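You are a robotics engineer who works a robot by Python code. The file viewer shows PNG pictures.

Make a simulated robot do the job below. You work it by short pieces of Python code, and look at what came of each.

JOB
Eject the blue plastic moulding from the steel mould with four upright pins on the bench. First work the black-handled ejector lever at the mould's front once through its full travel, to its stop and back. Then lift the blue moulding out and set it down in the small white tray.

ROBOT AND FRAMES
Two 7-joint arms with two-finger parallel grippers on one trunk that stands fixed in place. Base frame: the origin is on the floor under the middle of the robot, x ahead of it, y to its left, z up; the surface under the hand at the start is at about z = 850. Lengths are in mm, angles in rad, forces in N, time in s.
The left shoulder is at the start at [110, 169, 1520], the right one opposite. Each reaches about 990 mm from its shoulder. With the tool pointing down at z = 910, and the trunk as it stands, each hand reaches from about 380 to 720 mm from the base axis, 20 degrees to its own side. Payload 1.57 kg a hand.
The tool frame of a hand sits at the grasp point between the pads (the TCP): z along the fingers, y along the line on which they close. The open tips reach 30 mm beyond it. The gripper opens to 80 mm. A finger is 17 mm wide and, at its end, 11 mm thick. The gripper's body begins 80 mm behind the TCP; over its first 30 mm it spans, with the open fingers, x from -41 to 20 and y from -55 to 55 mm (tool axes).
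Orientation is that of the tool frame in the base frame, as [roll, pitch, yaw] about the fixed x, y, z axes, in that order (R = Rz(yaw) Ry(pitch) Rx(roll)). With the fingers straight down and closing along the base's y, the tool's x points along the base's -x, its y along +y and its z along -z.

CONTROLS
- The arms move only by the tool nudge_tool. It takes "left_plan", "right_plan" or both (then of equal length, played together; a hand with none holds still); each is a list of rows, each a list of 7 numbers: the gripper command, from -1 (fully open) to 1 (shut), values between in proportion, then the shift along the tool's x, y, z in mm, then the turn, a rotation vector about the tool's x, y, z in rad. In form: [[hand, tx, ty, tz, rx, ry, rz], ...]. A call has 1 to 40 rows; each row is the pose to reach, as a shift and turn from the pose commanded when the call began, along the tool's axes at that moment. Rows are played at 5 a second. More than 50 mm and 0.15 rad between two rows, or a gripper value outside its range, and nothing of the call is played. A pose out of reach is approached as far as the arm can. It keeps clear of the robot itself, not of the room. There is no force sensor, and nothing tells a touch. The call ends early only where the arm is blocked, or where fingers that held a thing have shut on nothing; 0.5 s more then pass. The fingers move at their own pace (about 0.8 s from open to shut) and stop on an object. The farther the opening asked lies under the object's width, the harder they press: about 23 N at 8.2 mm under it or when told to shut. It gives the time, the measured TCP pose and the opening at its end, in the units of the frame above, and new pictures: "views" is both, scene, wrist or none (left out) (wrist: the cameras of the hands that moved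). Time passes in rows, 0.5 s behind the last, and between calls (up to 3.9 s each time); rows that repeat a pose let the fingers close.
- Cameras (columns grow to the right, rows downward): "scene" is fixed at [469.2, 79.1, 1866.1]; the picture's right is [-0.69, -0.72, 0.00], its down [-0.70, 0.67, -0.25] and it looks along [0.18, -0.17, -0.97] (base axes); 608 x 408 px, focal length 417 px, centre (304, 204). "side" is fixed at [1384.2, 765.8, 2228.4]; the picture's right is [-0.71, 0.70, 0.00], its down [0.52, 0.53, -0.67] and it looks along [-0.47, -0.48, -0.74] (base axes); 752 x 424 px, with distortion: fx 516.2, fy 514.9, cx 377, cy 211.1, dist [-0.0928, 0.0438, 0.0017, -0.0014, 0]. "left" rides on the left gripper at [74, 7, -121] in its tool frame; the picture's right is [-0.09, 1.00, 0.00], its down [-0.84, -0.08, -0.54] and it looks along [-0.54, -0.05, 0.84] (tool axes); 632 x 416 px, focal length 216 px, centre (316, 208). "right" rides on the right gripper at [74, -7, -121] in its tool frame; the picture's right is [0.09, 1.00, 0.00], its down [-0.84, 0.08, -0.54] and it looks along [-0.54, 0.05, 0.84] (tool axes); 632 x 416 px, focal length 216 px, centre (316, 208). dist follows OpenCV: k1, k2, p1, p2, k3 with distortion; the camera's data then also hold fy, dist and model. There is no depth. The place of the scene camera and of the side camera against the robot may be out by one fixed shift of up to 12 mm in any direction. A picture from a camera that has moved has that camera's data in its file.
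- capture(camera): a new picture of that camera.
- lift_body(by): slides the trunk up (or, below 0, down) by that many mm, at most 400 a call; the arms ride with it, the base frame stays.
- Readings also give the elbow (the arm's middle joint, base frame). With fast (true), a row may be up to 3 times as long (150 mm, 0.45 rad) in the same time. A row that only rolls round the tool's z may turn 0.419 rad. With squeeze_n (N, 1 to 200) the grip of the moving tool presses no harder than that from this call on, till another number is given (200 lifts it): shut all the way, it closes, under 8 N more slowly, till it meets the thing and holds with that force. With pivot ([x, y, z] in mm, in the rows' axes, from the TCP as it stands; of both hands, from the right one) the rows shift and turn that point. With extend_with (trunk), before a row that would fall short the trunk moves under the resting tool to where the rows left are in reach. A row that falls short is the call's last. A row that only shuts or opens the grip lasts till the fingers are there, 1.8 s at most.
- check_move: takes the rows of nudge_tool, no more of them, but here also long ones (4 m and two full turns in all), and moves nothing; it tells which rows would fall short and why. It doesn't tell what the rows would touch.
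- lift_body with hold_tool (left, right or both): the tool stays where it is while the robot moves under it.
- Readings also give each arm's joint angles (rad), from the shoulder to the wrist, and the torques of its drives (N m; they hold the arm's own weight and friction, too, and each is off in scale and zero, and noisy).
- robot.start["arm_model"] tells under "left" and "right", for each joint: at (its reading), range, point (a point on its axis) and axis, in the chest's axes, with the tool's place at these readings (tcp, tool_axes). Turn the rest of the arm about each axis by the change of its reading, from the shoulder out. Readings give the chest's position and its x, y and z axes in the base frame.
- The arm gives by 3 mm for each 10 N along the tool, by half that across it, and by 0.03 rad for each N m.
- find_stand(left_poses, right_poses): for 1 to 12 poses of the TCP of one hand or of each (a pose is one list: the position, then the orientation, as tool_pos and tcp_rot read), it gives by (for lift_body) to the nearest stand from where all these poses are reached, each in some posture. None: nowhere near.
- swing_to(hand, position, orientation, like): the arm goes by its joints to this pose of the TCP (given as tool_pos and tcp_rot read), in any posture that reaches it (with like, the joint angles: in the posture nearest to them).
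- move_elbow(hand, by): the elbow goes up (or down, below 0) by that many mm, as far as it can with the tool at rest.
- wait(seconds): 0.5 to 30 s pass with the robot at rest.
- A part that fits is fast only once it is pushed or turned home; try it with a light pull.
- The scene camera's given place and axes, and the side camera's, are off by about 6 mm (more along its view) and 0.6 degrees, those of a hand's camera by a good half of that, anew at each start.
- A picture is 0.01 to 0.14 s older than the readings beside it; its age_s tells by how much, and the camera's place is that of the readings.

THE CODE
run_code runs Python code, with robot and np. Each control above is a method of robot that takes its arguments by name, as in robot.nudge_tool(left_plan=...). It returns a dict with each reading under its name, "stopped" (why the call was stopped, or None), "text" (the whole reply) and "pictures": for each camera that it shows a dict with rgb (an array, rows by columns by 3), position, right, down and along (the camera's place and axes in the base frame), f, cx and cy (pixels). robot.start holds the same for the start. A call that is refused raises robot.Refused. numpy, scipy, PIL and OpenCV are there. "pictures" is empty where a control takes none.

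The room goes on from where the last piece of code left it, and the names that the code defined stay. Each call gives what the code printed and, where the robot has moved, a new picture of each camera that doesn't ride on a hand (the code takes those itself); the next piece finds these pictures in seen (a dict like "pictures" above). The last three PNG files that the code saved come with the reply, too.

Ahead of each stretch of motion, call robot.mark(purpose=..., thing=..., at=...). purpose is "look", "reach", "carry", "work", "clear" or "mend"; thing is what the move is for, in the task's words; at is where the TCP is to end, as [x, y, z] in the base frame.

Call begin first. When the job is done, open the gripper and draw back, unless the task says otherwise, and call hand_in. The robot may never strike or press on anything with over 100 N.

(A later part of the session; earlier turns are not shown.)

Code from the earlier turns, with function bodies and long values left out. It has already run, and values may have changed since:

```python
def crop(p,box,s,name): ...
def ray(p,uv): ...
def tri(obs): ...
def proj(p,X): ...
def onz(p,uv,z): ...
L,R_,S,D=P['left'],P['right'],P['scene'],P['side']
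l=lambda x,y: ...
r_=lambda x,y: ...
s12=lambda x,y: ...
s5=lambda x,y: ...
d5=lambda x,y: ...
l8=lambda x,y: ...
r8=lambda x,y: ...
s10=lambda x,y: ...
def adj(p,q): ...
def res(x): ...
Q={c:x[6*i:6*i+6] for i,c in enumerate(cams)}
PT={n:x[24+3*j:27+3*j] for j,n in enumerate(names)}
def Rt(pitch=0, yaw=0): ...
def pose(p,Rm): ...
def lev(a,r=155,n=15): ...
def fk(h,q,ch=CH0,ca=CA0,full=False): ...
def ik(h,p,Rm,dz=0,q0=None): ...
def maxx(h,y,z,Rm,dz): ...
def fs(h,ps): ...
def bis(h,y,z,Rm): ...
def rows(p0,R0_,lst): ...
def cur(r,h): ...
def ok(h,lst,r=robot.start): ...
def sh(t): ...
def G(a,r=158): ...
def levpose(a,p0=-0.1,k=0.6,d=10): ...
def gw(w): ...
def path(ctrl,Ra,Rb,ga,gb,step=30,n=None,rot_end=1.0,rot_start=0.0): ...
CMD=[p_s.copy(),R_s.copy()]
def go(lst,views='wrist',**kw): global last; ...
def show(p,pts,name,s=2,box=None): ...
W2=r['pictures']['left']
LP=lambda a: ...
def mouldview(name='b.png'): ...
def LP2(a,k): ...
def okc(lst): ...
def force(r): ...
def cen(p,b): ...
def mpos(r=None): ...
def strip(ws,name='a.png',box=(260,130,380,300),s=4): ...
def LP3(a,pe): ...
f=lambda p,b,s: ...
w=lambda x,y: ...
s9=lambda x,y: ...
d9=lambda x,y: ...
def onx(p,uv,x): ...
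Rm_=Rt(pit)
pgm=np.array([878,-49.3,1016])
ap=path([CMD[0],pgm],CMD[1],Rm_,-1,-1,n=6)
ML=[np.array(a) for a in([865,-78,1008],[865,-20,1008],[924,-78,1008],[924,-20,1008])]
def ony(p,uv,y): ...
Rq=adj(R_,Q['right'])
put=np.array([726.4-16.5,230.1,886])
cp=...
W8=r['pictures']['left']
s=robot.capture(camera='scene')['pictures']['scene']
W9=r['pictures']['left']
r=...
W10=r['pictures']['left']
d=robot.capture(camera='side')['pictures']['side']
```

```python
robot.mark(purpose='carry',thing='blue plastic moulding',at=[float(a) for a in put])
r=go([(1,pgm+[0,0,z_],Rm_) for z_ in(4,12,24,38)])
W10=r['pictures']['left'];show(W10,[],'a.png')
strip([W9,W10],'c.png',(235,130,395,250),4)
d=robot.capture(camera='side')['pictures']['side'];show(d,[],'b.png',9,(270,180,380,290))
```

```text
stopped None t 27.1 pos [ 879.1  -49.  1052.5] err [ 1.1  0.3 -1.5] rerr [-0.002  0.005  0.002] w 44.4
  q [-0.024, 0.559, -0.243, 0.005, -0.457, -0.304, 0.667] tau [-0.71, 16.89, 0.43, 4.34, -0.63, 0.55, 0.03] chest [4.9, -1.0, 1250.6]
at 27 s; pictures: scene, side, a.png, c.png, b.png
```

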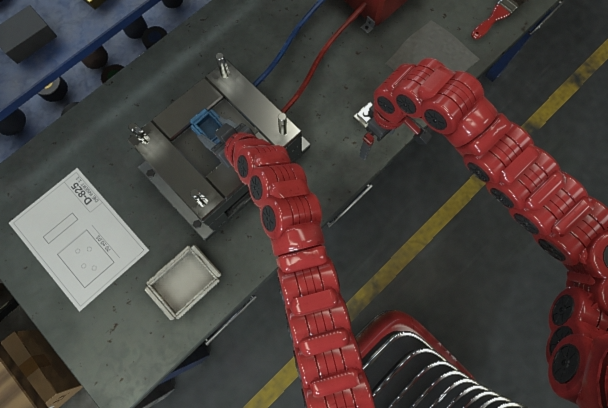

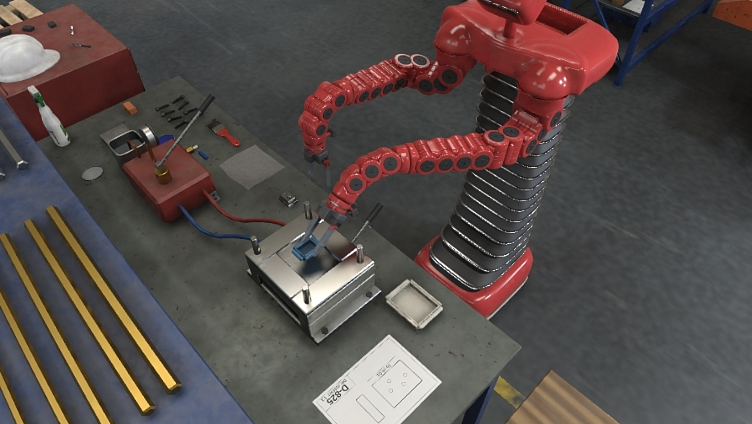

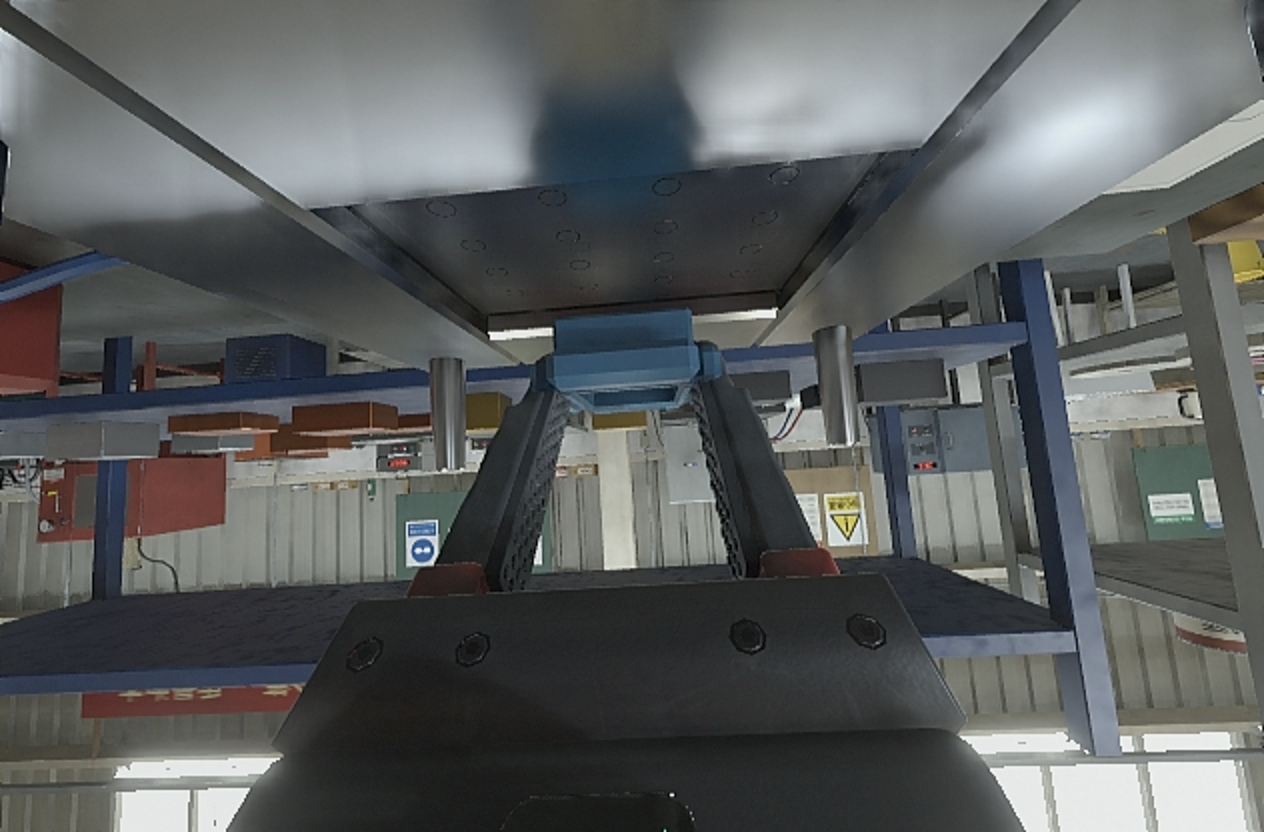

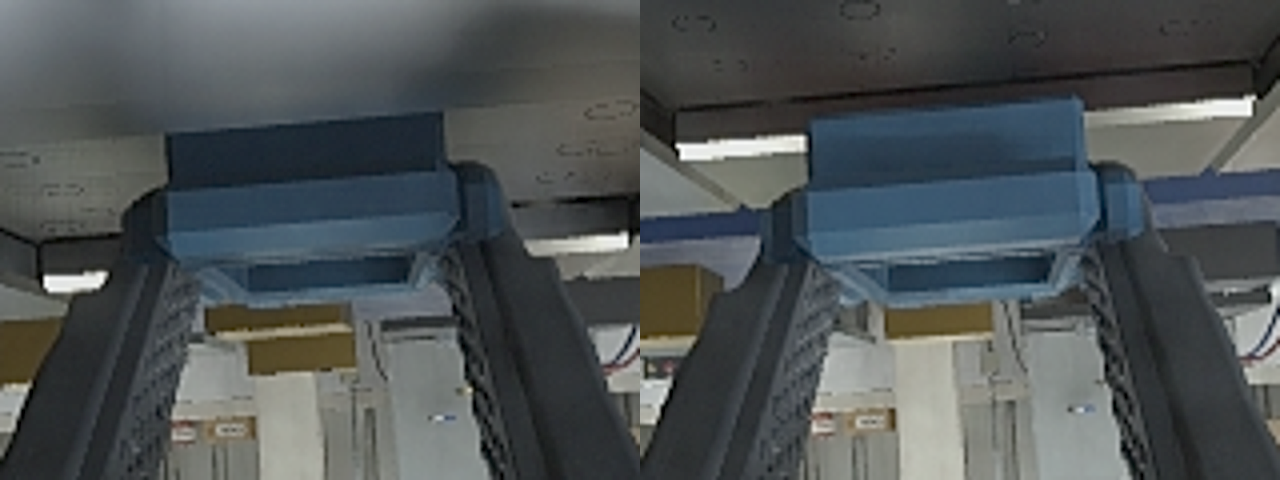

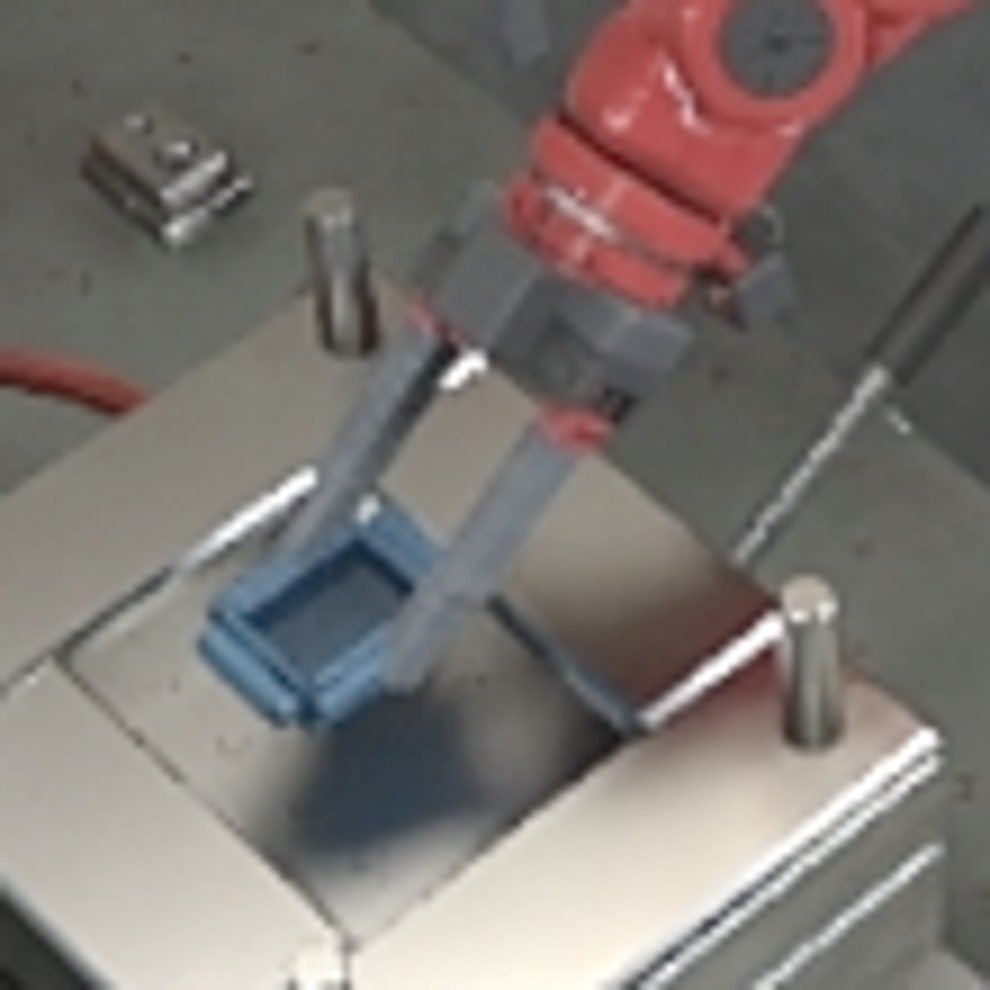

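```python
put=np.array([726.4-16.3,228,888])
c0=CMD[0].copy()
cp=path([c0,[862,-45,1135],[802,110,1145],[735,225,1060],put+[0,0,80],put+[0,0,38]],Rm_,Rm_,1,1)
t=okc(cp+[(1,put-[0,0,5],Rm_)]);print(t)
print([tuple(int(a) for a in p_) for g_,p_,R__ in cp])
if t.startswith('every'):
    robot.mark(purpose='carry',thing='blue plastic moulding',at=[float(a) for a in put])
    r=go(cp)
    TR=[PT[k] for k in('t_nr','t_nl','t_fl','t_fr')]
    W11=r['pictures']['left'];show(W11,TR,'a.png',4,(170,40,470,260))
    s=robot.capture(camera='scene')['pictures']['scene'];d=robot.capture(camera='side')['pictures']['side']
    show(adj(d,Q['side']),TR,'b.png',9,(370,235,480,345));show(adj(s,Q['scene']),TR,'c.png',9,(130,230,240,340))
```

```text
every row is in reach
[(875, -48, 1066), (870, -44, 1084), (863, -34, 1105), (852, -16, 1125), (840, 12, 1137), (826, 45, 1140), (812, 80, 1138), (795, 116, 1129), (778, 149, 1114), (762, 178, 1093), (745, 203, 1069), (731, 220, 1041), (721, 226, 1010), (715, 227, 981), (711, 227, 957), (710, 227, 938), (710, 228, 926)]
stopped None t 31.8 pos [711.3 228.4 924.3] err [ 1.2  0.4 -1.7] rerr [-0.003  0.002 -0.001] w 44.4
  q [0.433, 0.127, -0.492, 0.478, -0.548, -0.471, -0.641] tau [0.46, 11.26, -4.6, 2.07, 0.95, 0.59, 0.03] chest [3.2, -0.3, 1249.9]
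at 32 s; pictures: scene, side, a.png, b.png, c.png
```

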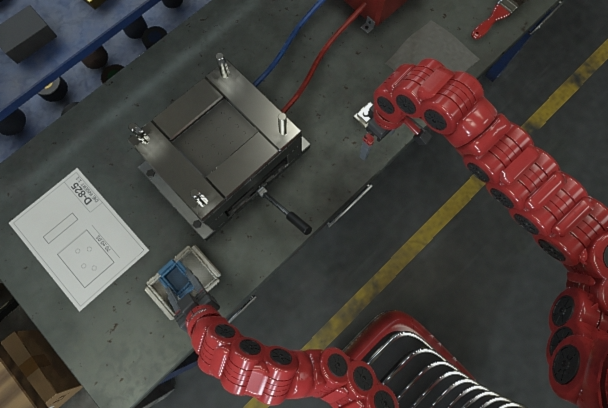

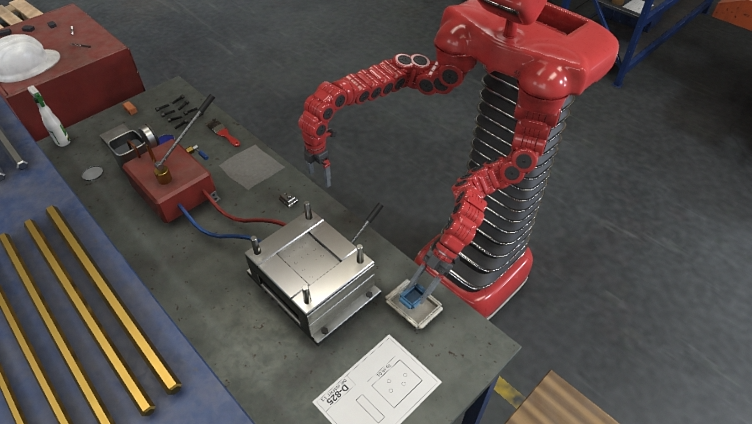

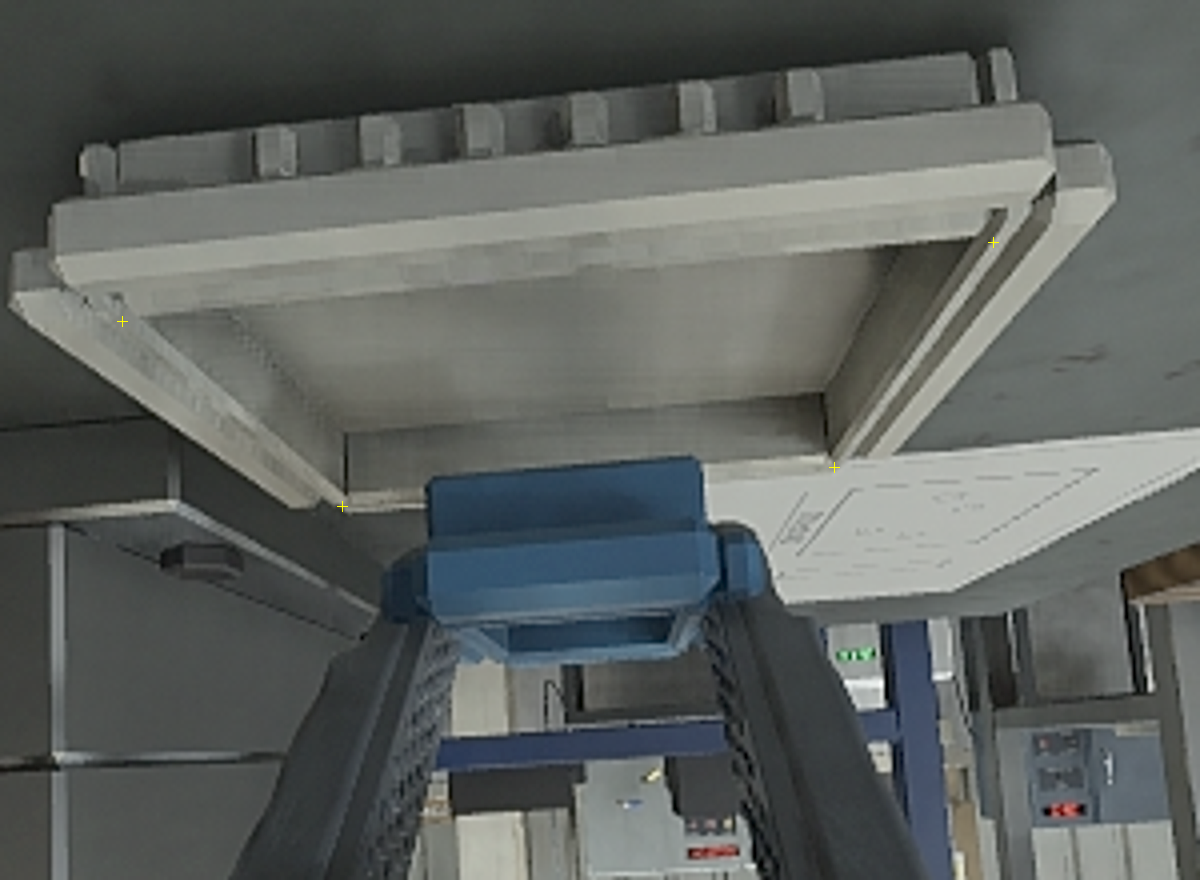

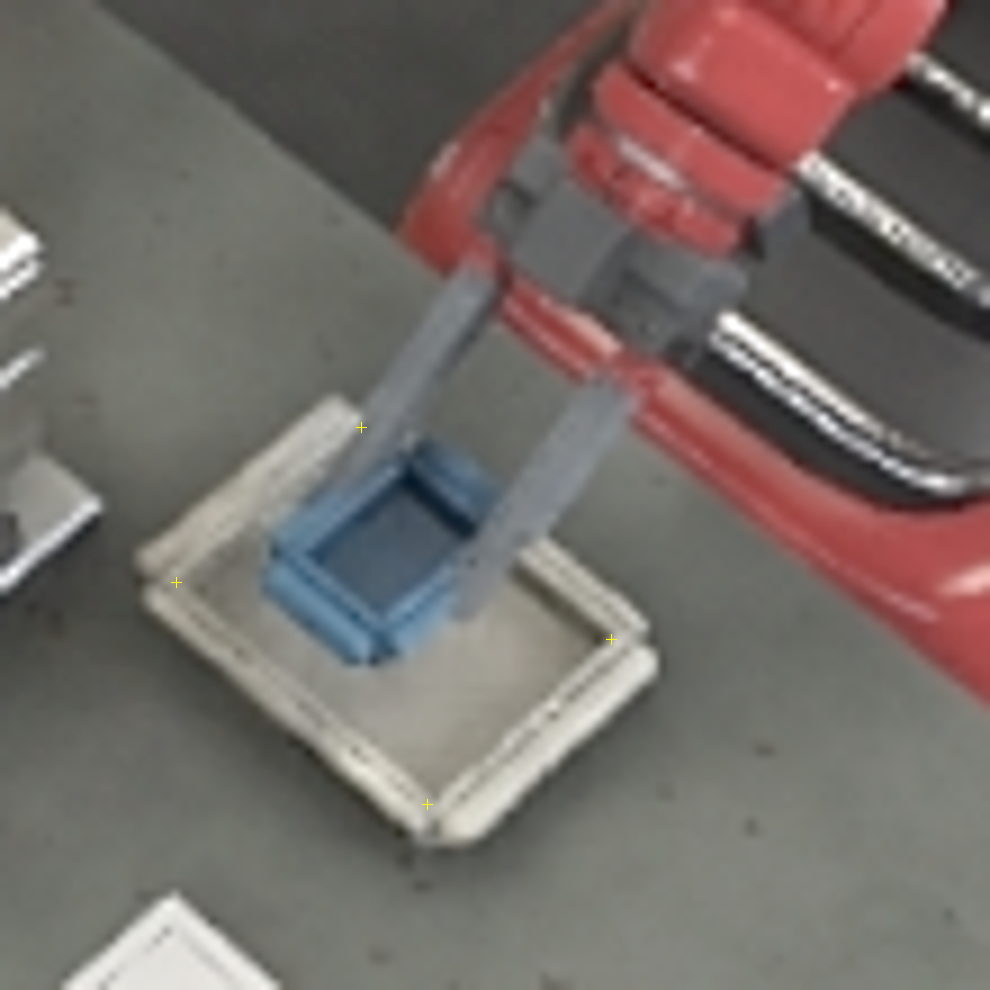

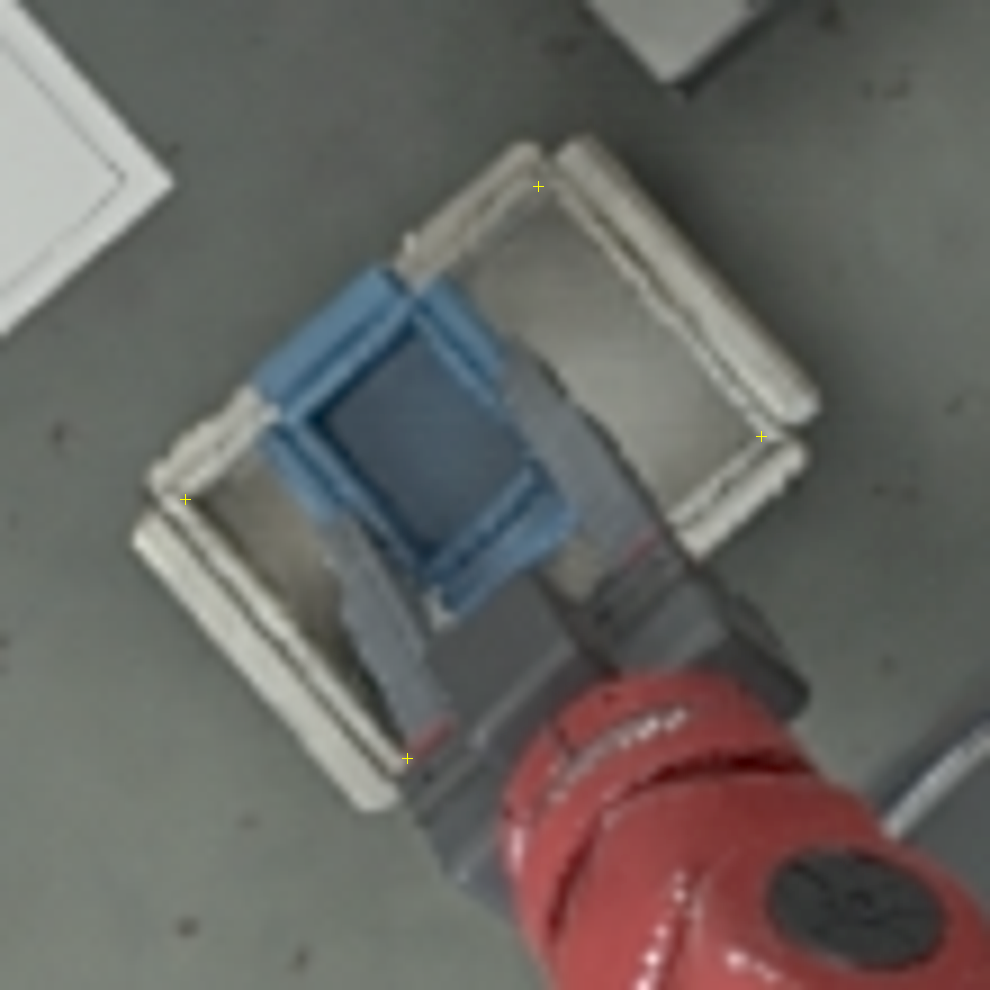

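```python
w=lambda x,y:(W11,(170+x/4,40+y/4))
for uv in((346,433),(824,394),(346,492),(830,455)):print('far wall',onx(*w(*uv),771.5))
for uv in((140,317),(975,238)):print('near rim',onx(*w(*uv),681))
for uv in((120,143),(975,53)):print('near foot',onx(*w(*uv),675.5))
for xx in(696,698,700):print('bottom',[onx(*w(*uv),xx) for uv in((428,479),(702,456))])
print(W11['position'])
Sq,Dq=adj(s,Q['scene']),adj(d,Q['side'])
s9=lambda x,y:(Sq,(130+x/9,230+y/9));d9=lambda x,y:(Dq,(370+x/9,235+y/9))
cs=[tri([s9(*a_),d9(*b_)])[0] for a_,b_ in(((415,322),(308,553)),((312,420),(384,618)),((428,562),(483,533)),((533,460),(410,470)))]
print(cs,np.mean(cs,0))
```

```text
far wall [771.5 172.3 857.3]
far wall [771.5 288.2 858.1]
far wall [771.5 171.7 872.1]
far wall [771.5 288.2 873.1]
near rim [681.  173.1 875.6]
near rim [681.  286.6 875.8]
near foot [675.5 173.9 853.9]
near foot [675.5 286.9 854.2]
bottom [array([696. , 208.8, 896.9]), array([696. , 250.2, 896.9])]
bottom [array([698. , 208.4, 896.2]), array([698. , 250.4, 896.2])]
bottom [array([700. , 208. , 895.5]), array([700. , 250.6, 895.5])]
[570.6 236.8 940.5]
[array([752.5, 211.6, 920.2]), array([752. , 245.9, 918.7]), array([705. , 246.8, 919.7]), array([705.2, 212.6, 921.1])] [728.675 229.225 919.925]
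at 32 s; pictures: none, as the robot has not moved
```

```python
c0=CMD[0].copy();put=c0+[-2,0.5,-40.5]
robot.mark(purpose='carry',thing='blue plastic moulding',at=[float(a) for a in put])
r=go([(1,c0+(put-c0)*u,Rm_) for u in(0.2,0.45,0.68,0.85,0.95,1)])
W12=r['pictures']['left'];show(W12,[],'a.png',4,(170,80,470,300));strip([W11,W12],'c.png',(235,130,395,250),4)
d=robot.capture(camera='side')['pictures']['side'];show(d,[],'b.png',9,(370,235,480,345))
```

```text
stopped None t 33.3 pos [710.4 228.4 887.9] err [ 2.3 -0.1  2.4] rerr [-0.002 -0.007 -0.   ] w 44.4
  q [0.48, 0.103, -0.482, 0.456, -0.482, -0.429, -0.656] tau [0.2, -4.73, -0.72, -7.63, -0.39, -4.7, 0.01] chest [2.6, -0.8, 1251.2]
at 33 s; pictures: scene, side, a.png, c.png, b.png
```

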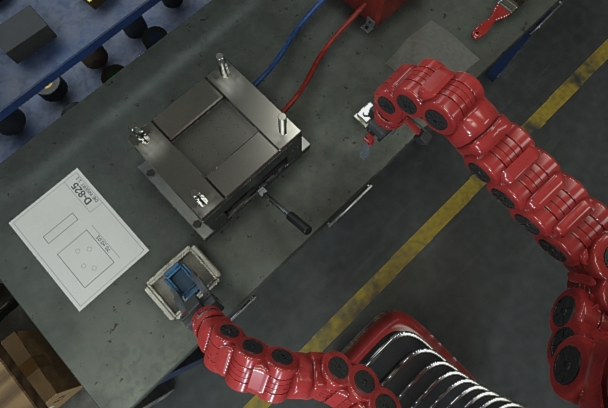

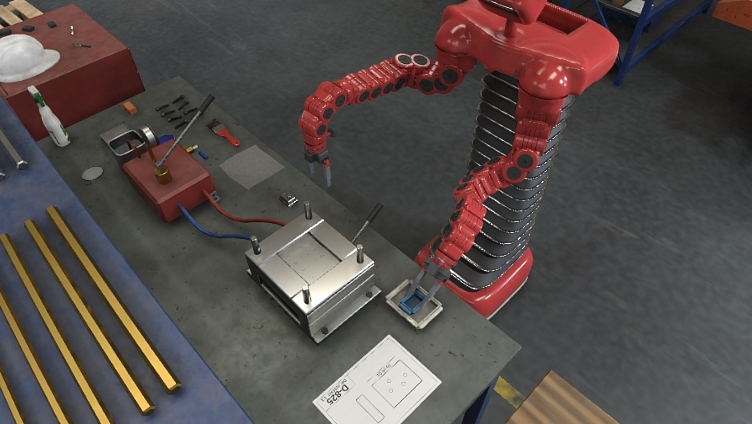

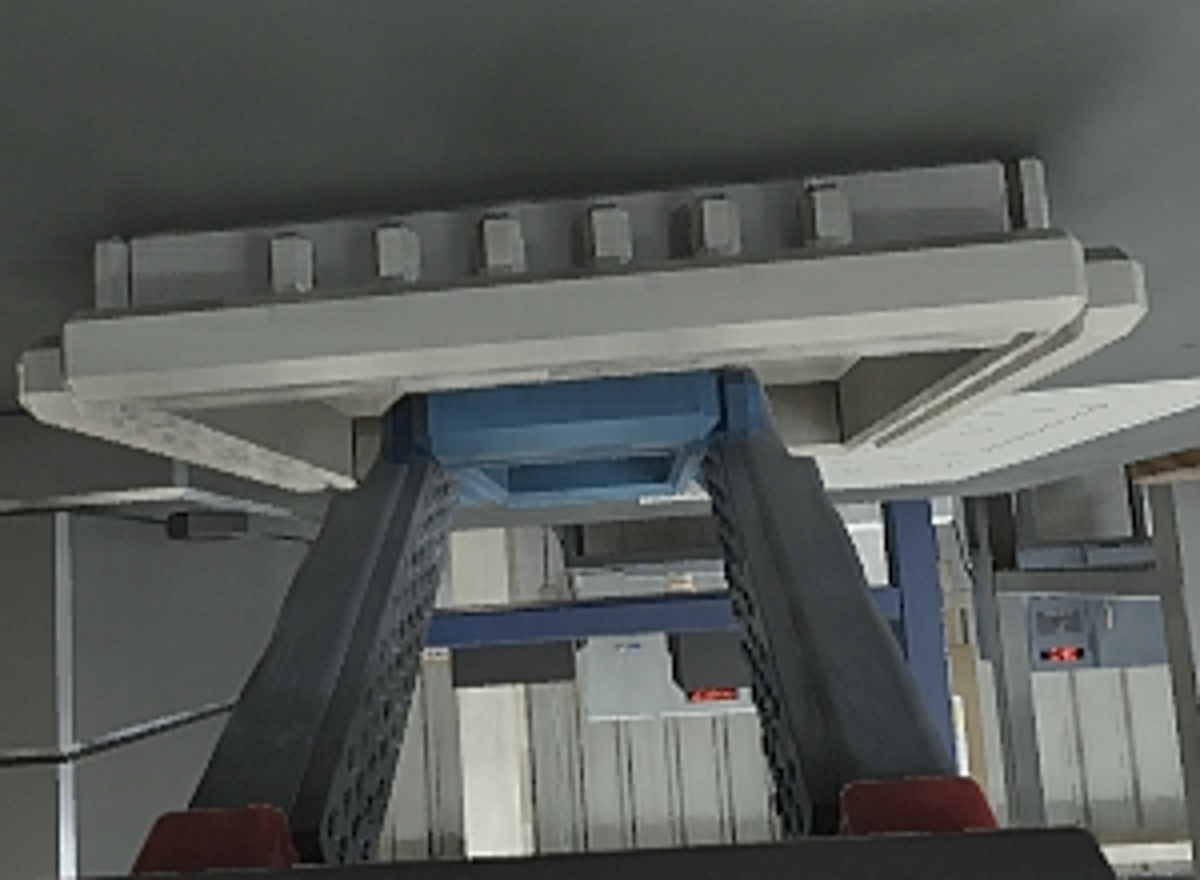

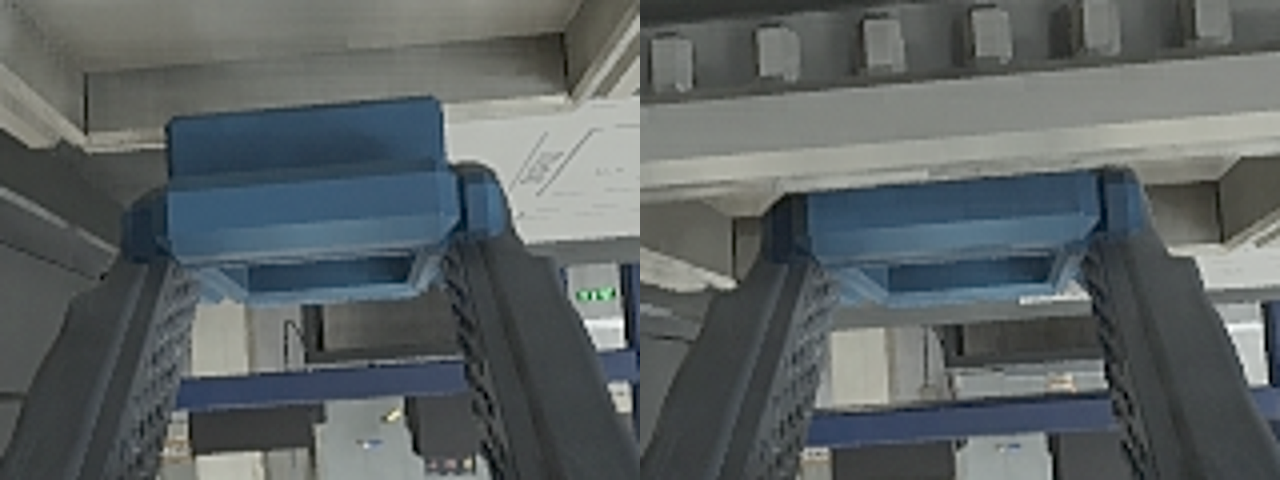

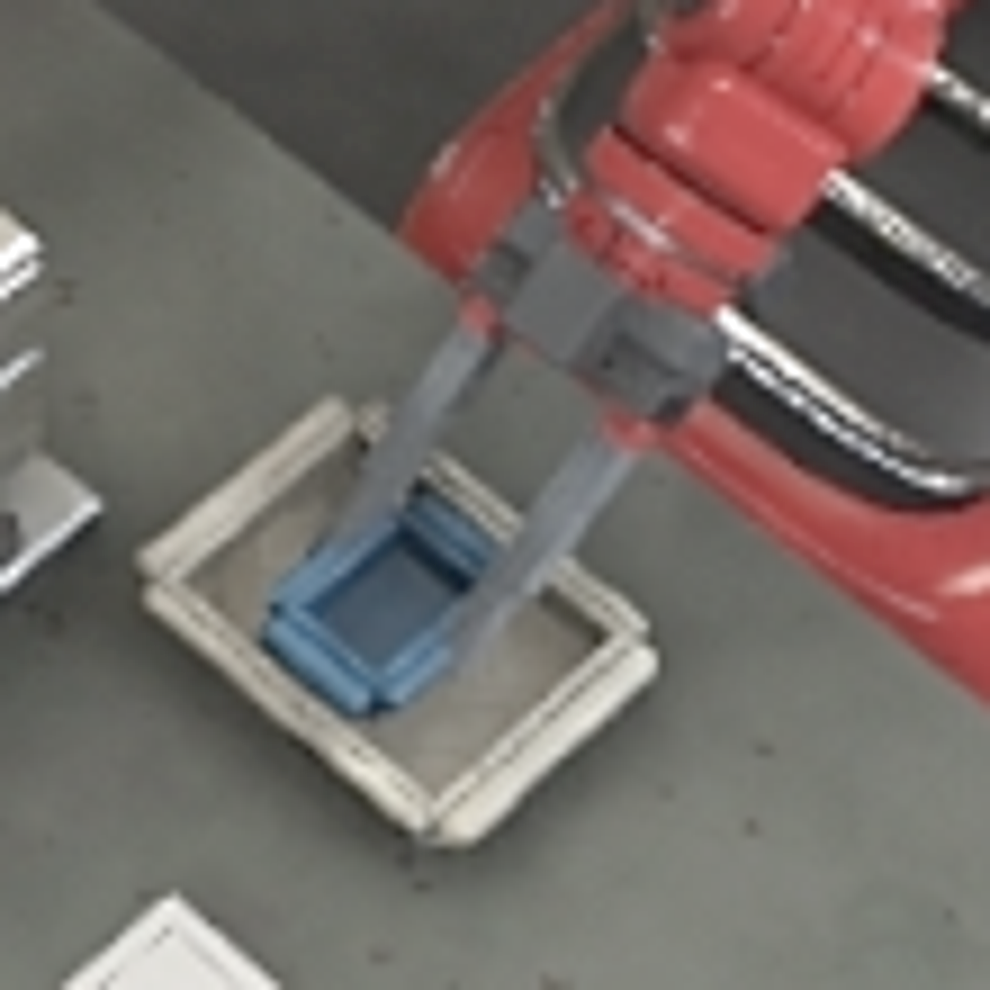

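```python
c0=CMD[0]+[1,0,3.5];end=c0+[-25,0,130]
out=[(gw(70),c0,Rm_),(gw(70),c0,Rm_)]+[(gw(70) if p_[2]<c0[2]+50 else -1,p_,R__) for g_,p_,R__ in path([c0,c0+[0,0,60],end],Rm_,Rm_,0,0,n=7)]
t=okc(out);print(t)
if t.startswith('every'):
    robot.mark(purpose='clear',thing='blue plastic moulding',at=[float(a) for a in end])
    r=go([(1,c0,Rm_),(gw(70),c0,Rm_)],views='none')
    if r['left_gripper_width']>64:
        r=go(out[2:])
        W13=r['pictures']['left'];show(W13,[],'a.png')
    s=robot.capture(camera='scene')['pictures']['scene'];d=robot.capture(camera='side')['pictures']['side']
    show(adj(d,Q['side']),TR+[PT['tip']],'b.png',5,(230,170,470,350));show(adj(s,Q['scene']),TR+[PT['tip']],'c.png',4,(110,40,400,340))
```

```text
every row is in reach
stopped None t 34.4 pos [710.7 229.2 888.3] err [ 1.6  0.7 -0.7] rerr [-0.003 -0.002  0.   ] w 70.3
  q [0.478, 0.103, -0.482, 0.454, -0.487, -0.431, -0.649] tau [0.08, 11.3, -4.64, 2.34, 0.82, 0.53, 0.08] chest [3.1, -0.5, 1249.3]
stopped None t 36.2 pos [ 683.4  229.2 1017.9] err [-0.7  0.7 -1.1] rerr [-0.003 -0.    -0.001] w 79.8
  q [0.243, 0.188, -0.454, 0.567, -0.684, -0.6, -0.654] tau [-0.5, 11.23, -2.12, 0.92, 0.87, 0.57, -0.01] chest [1.7, 0.3, 1249.3]
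at 36 s; pictures: scene, side, a.png, b.png, c.png
```

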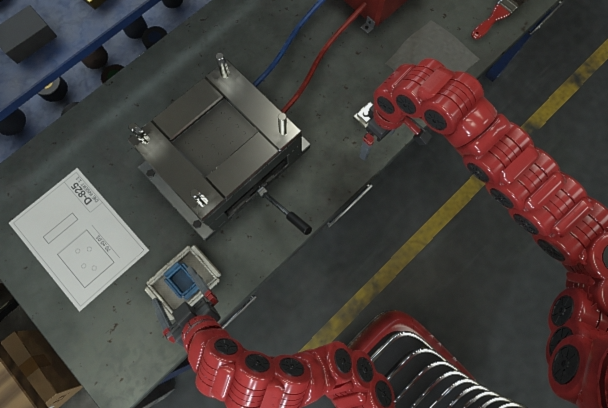

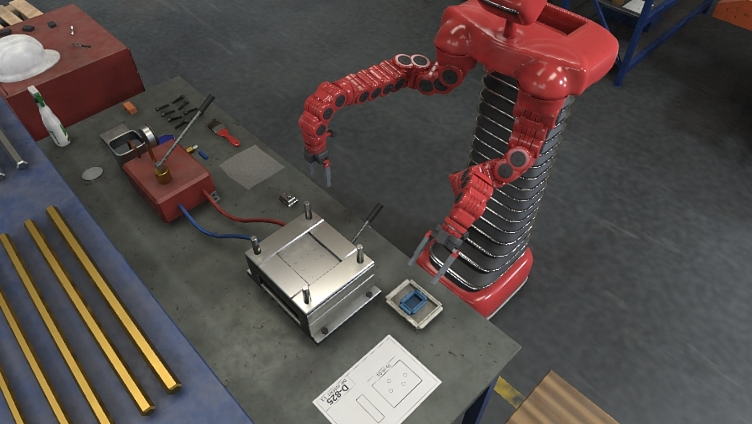

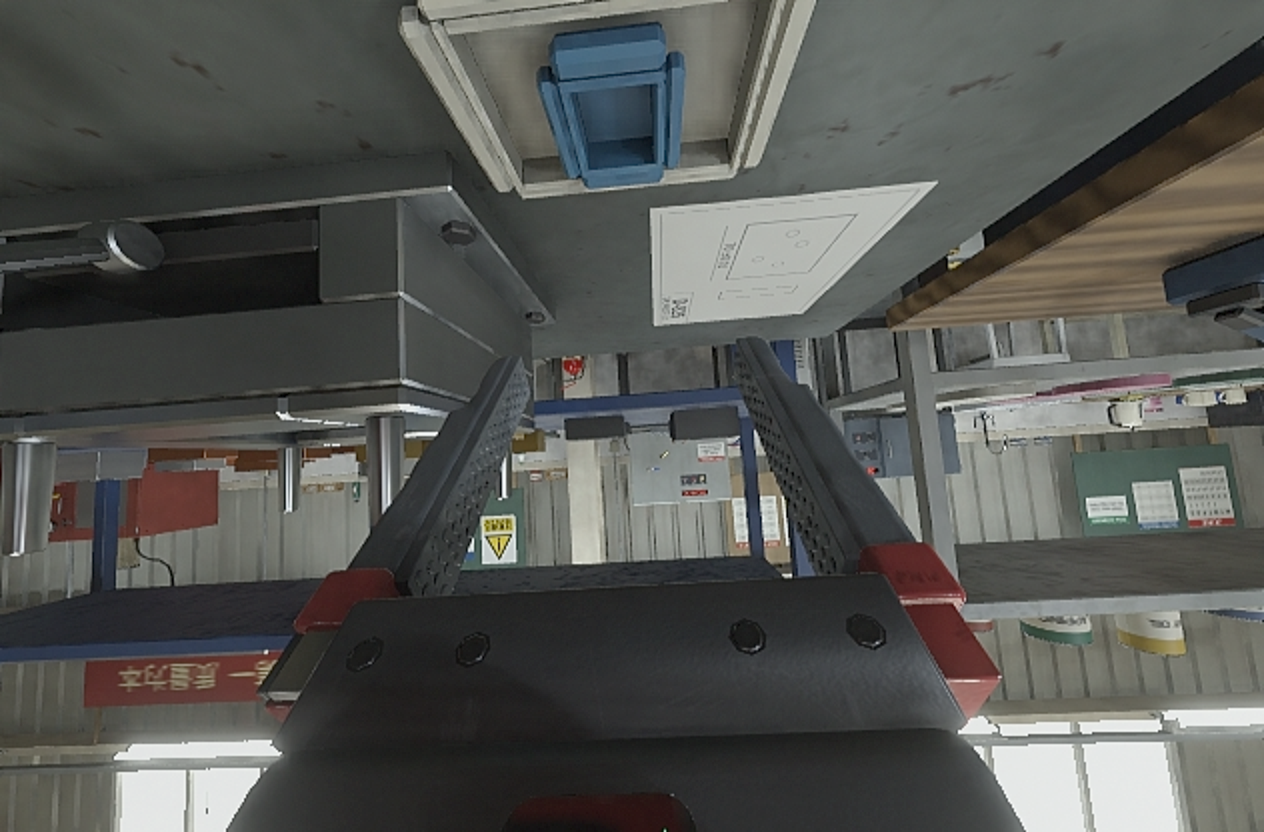

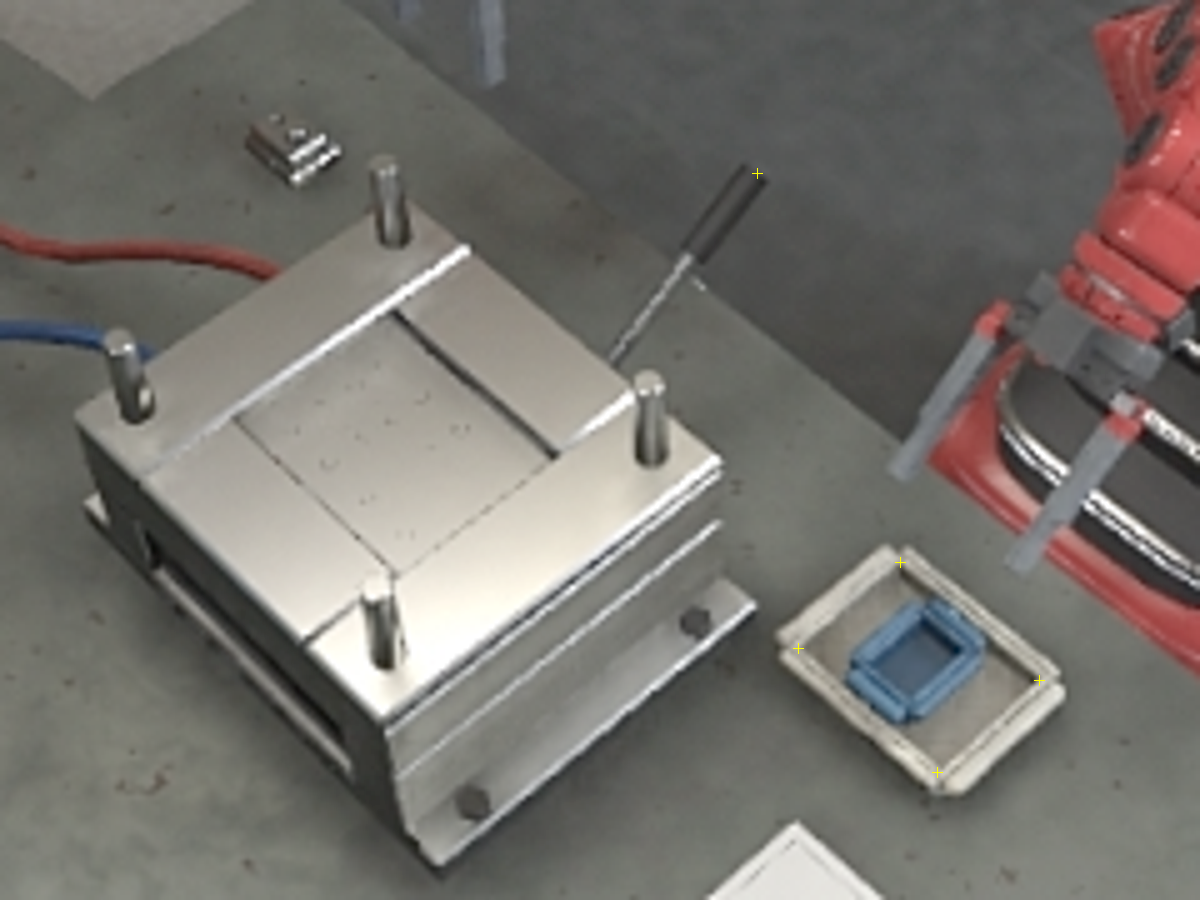

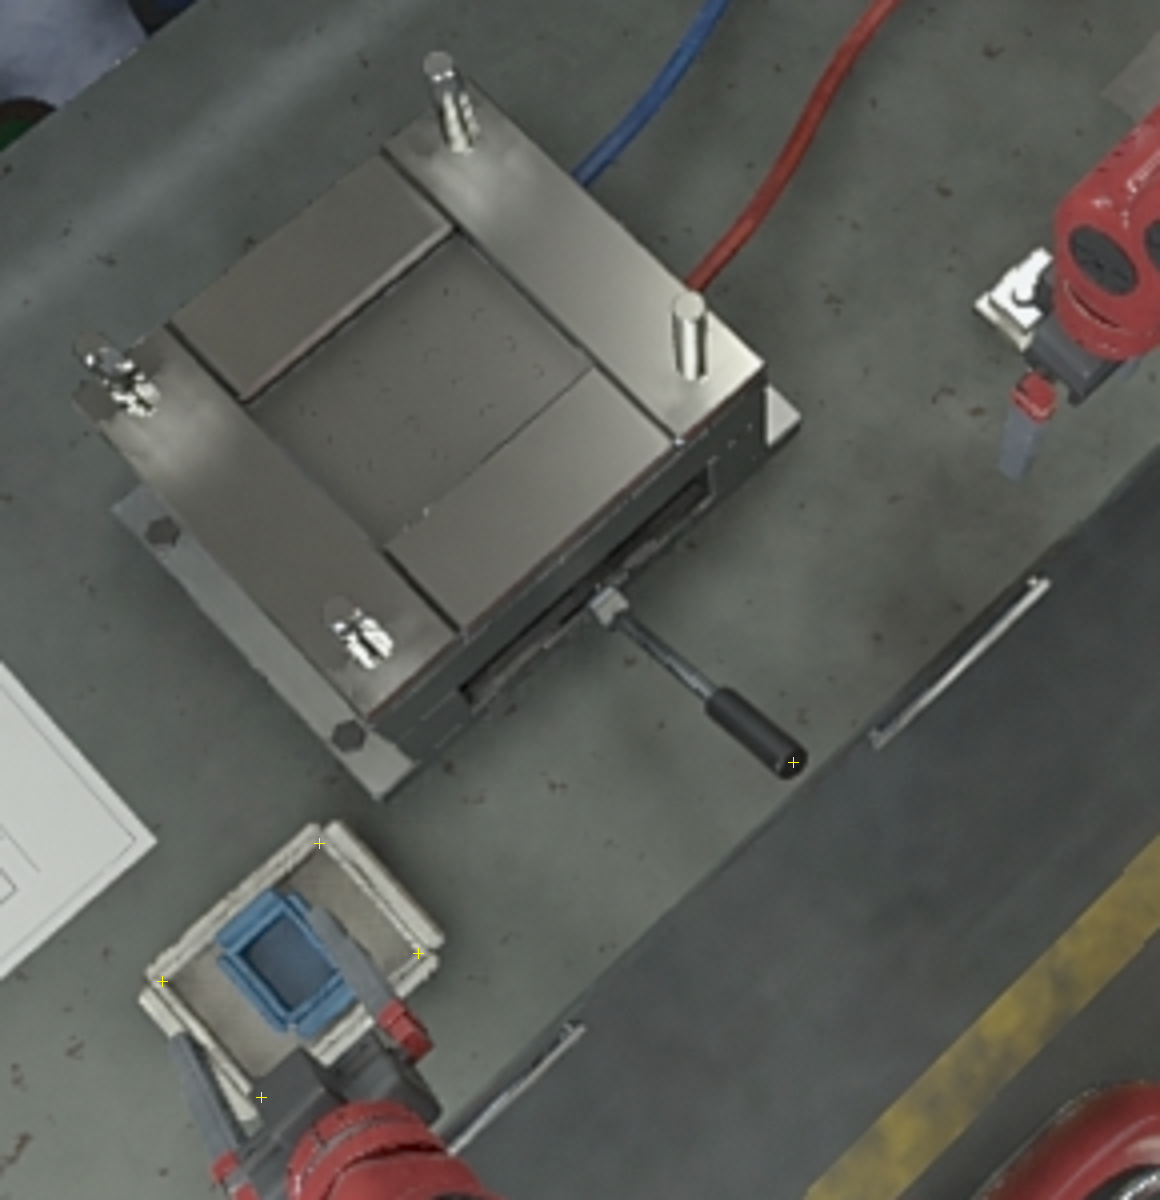

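Request:
hand_in()

```text
Handed in.
```

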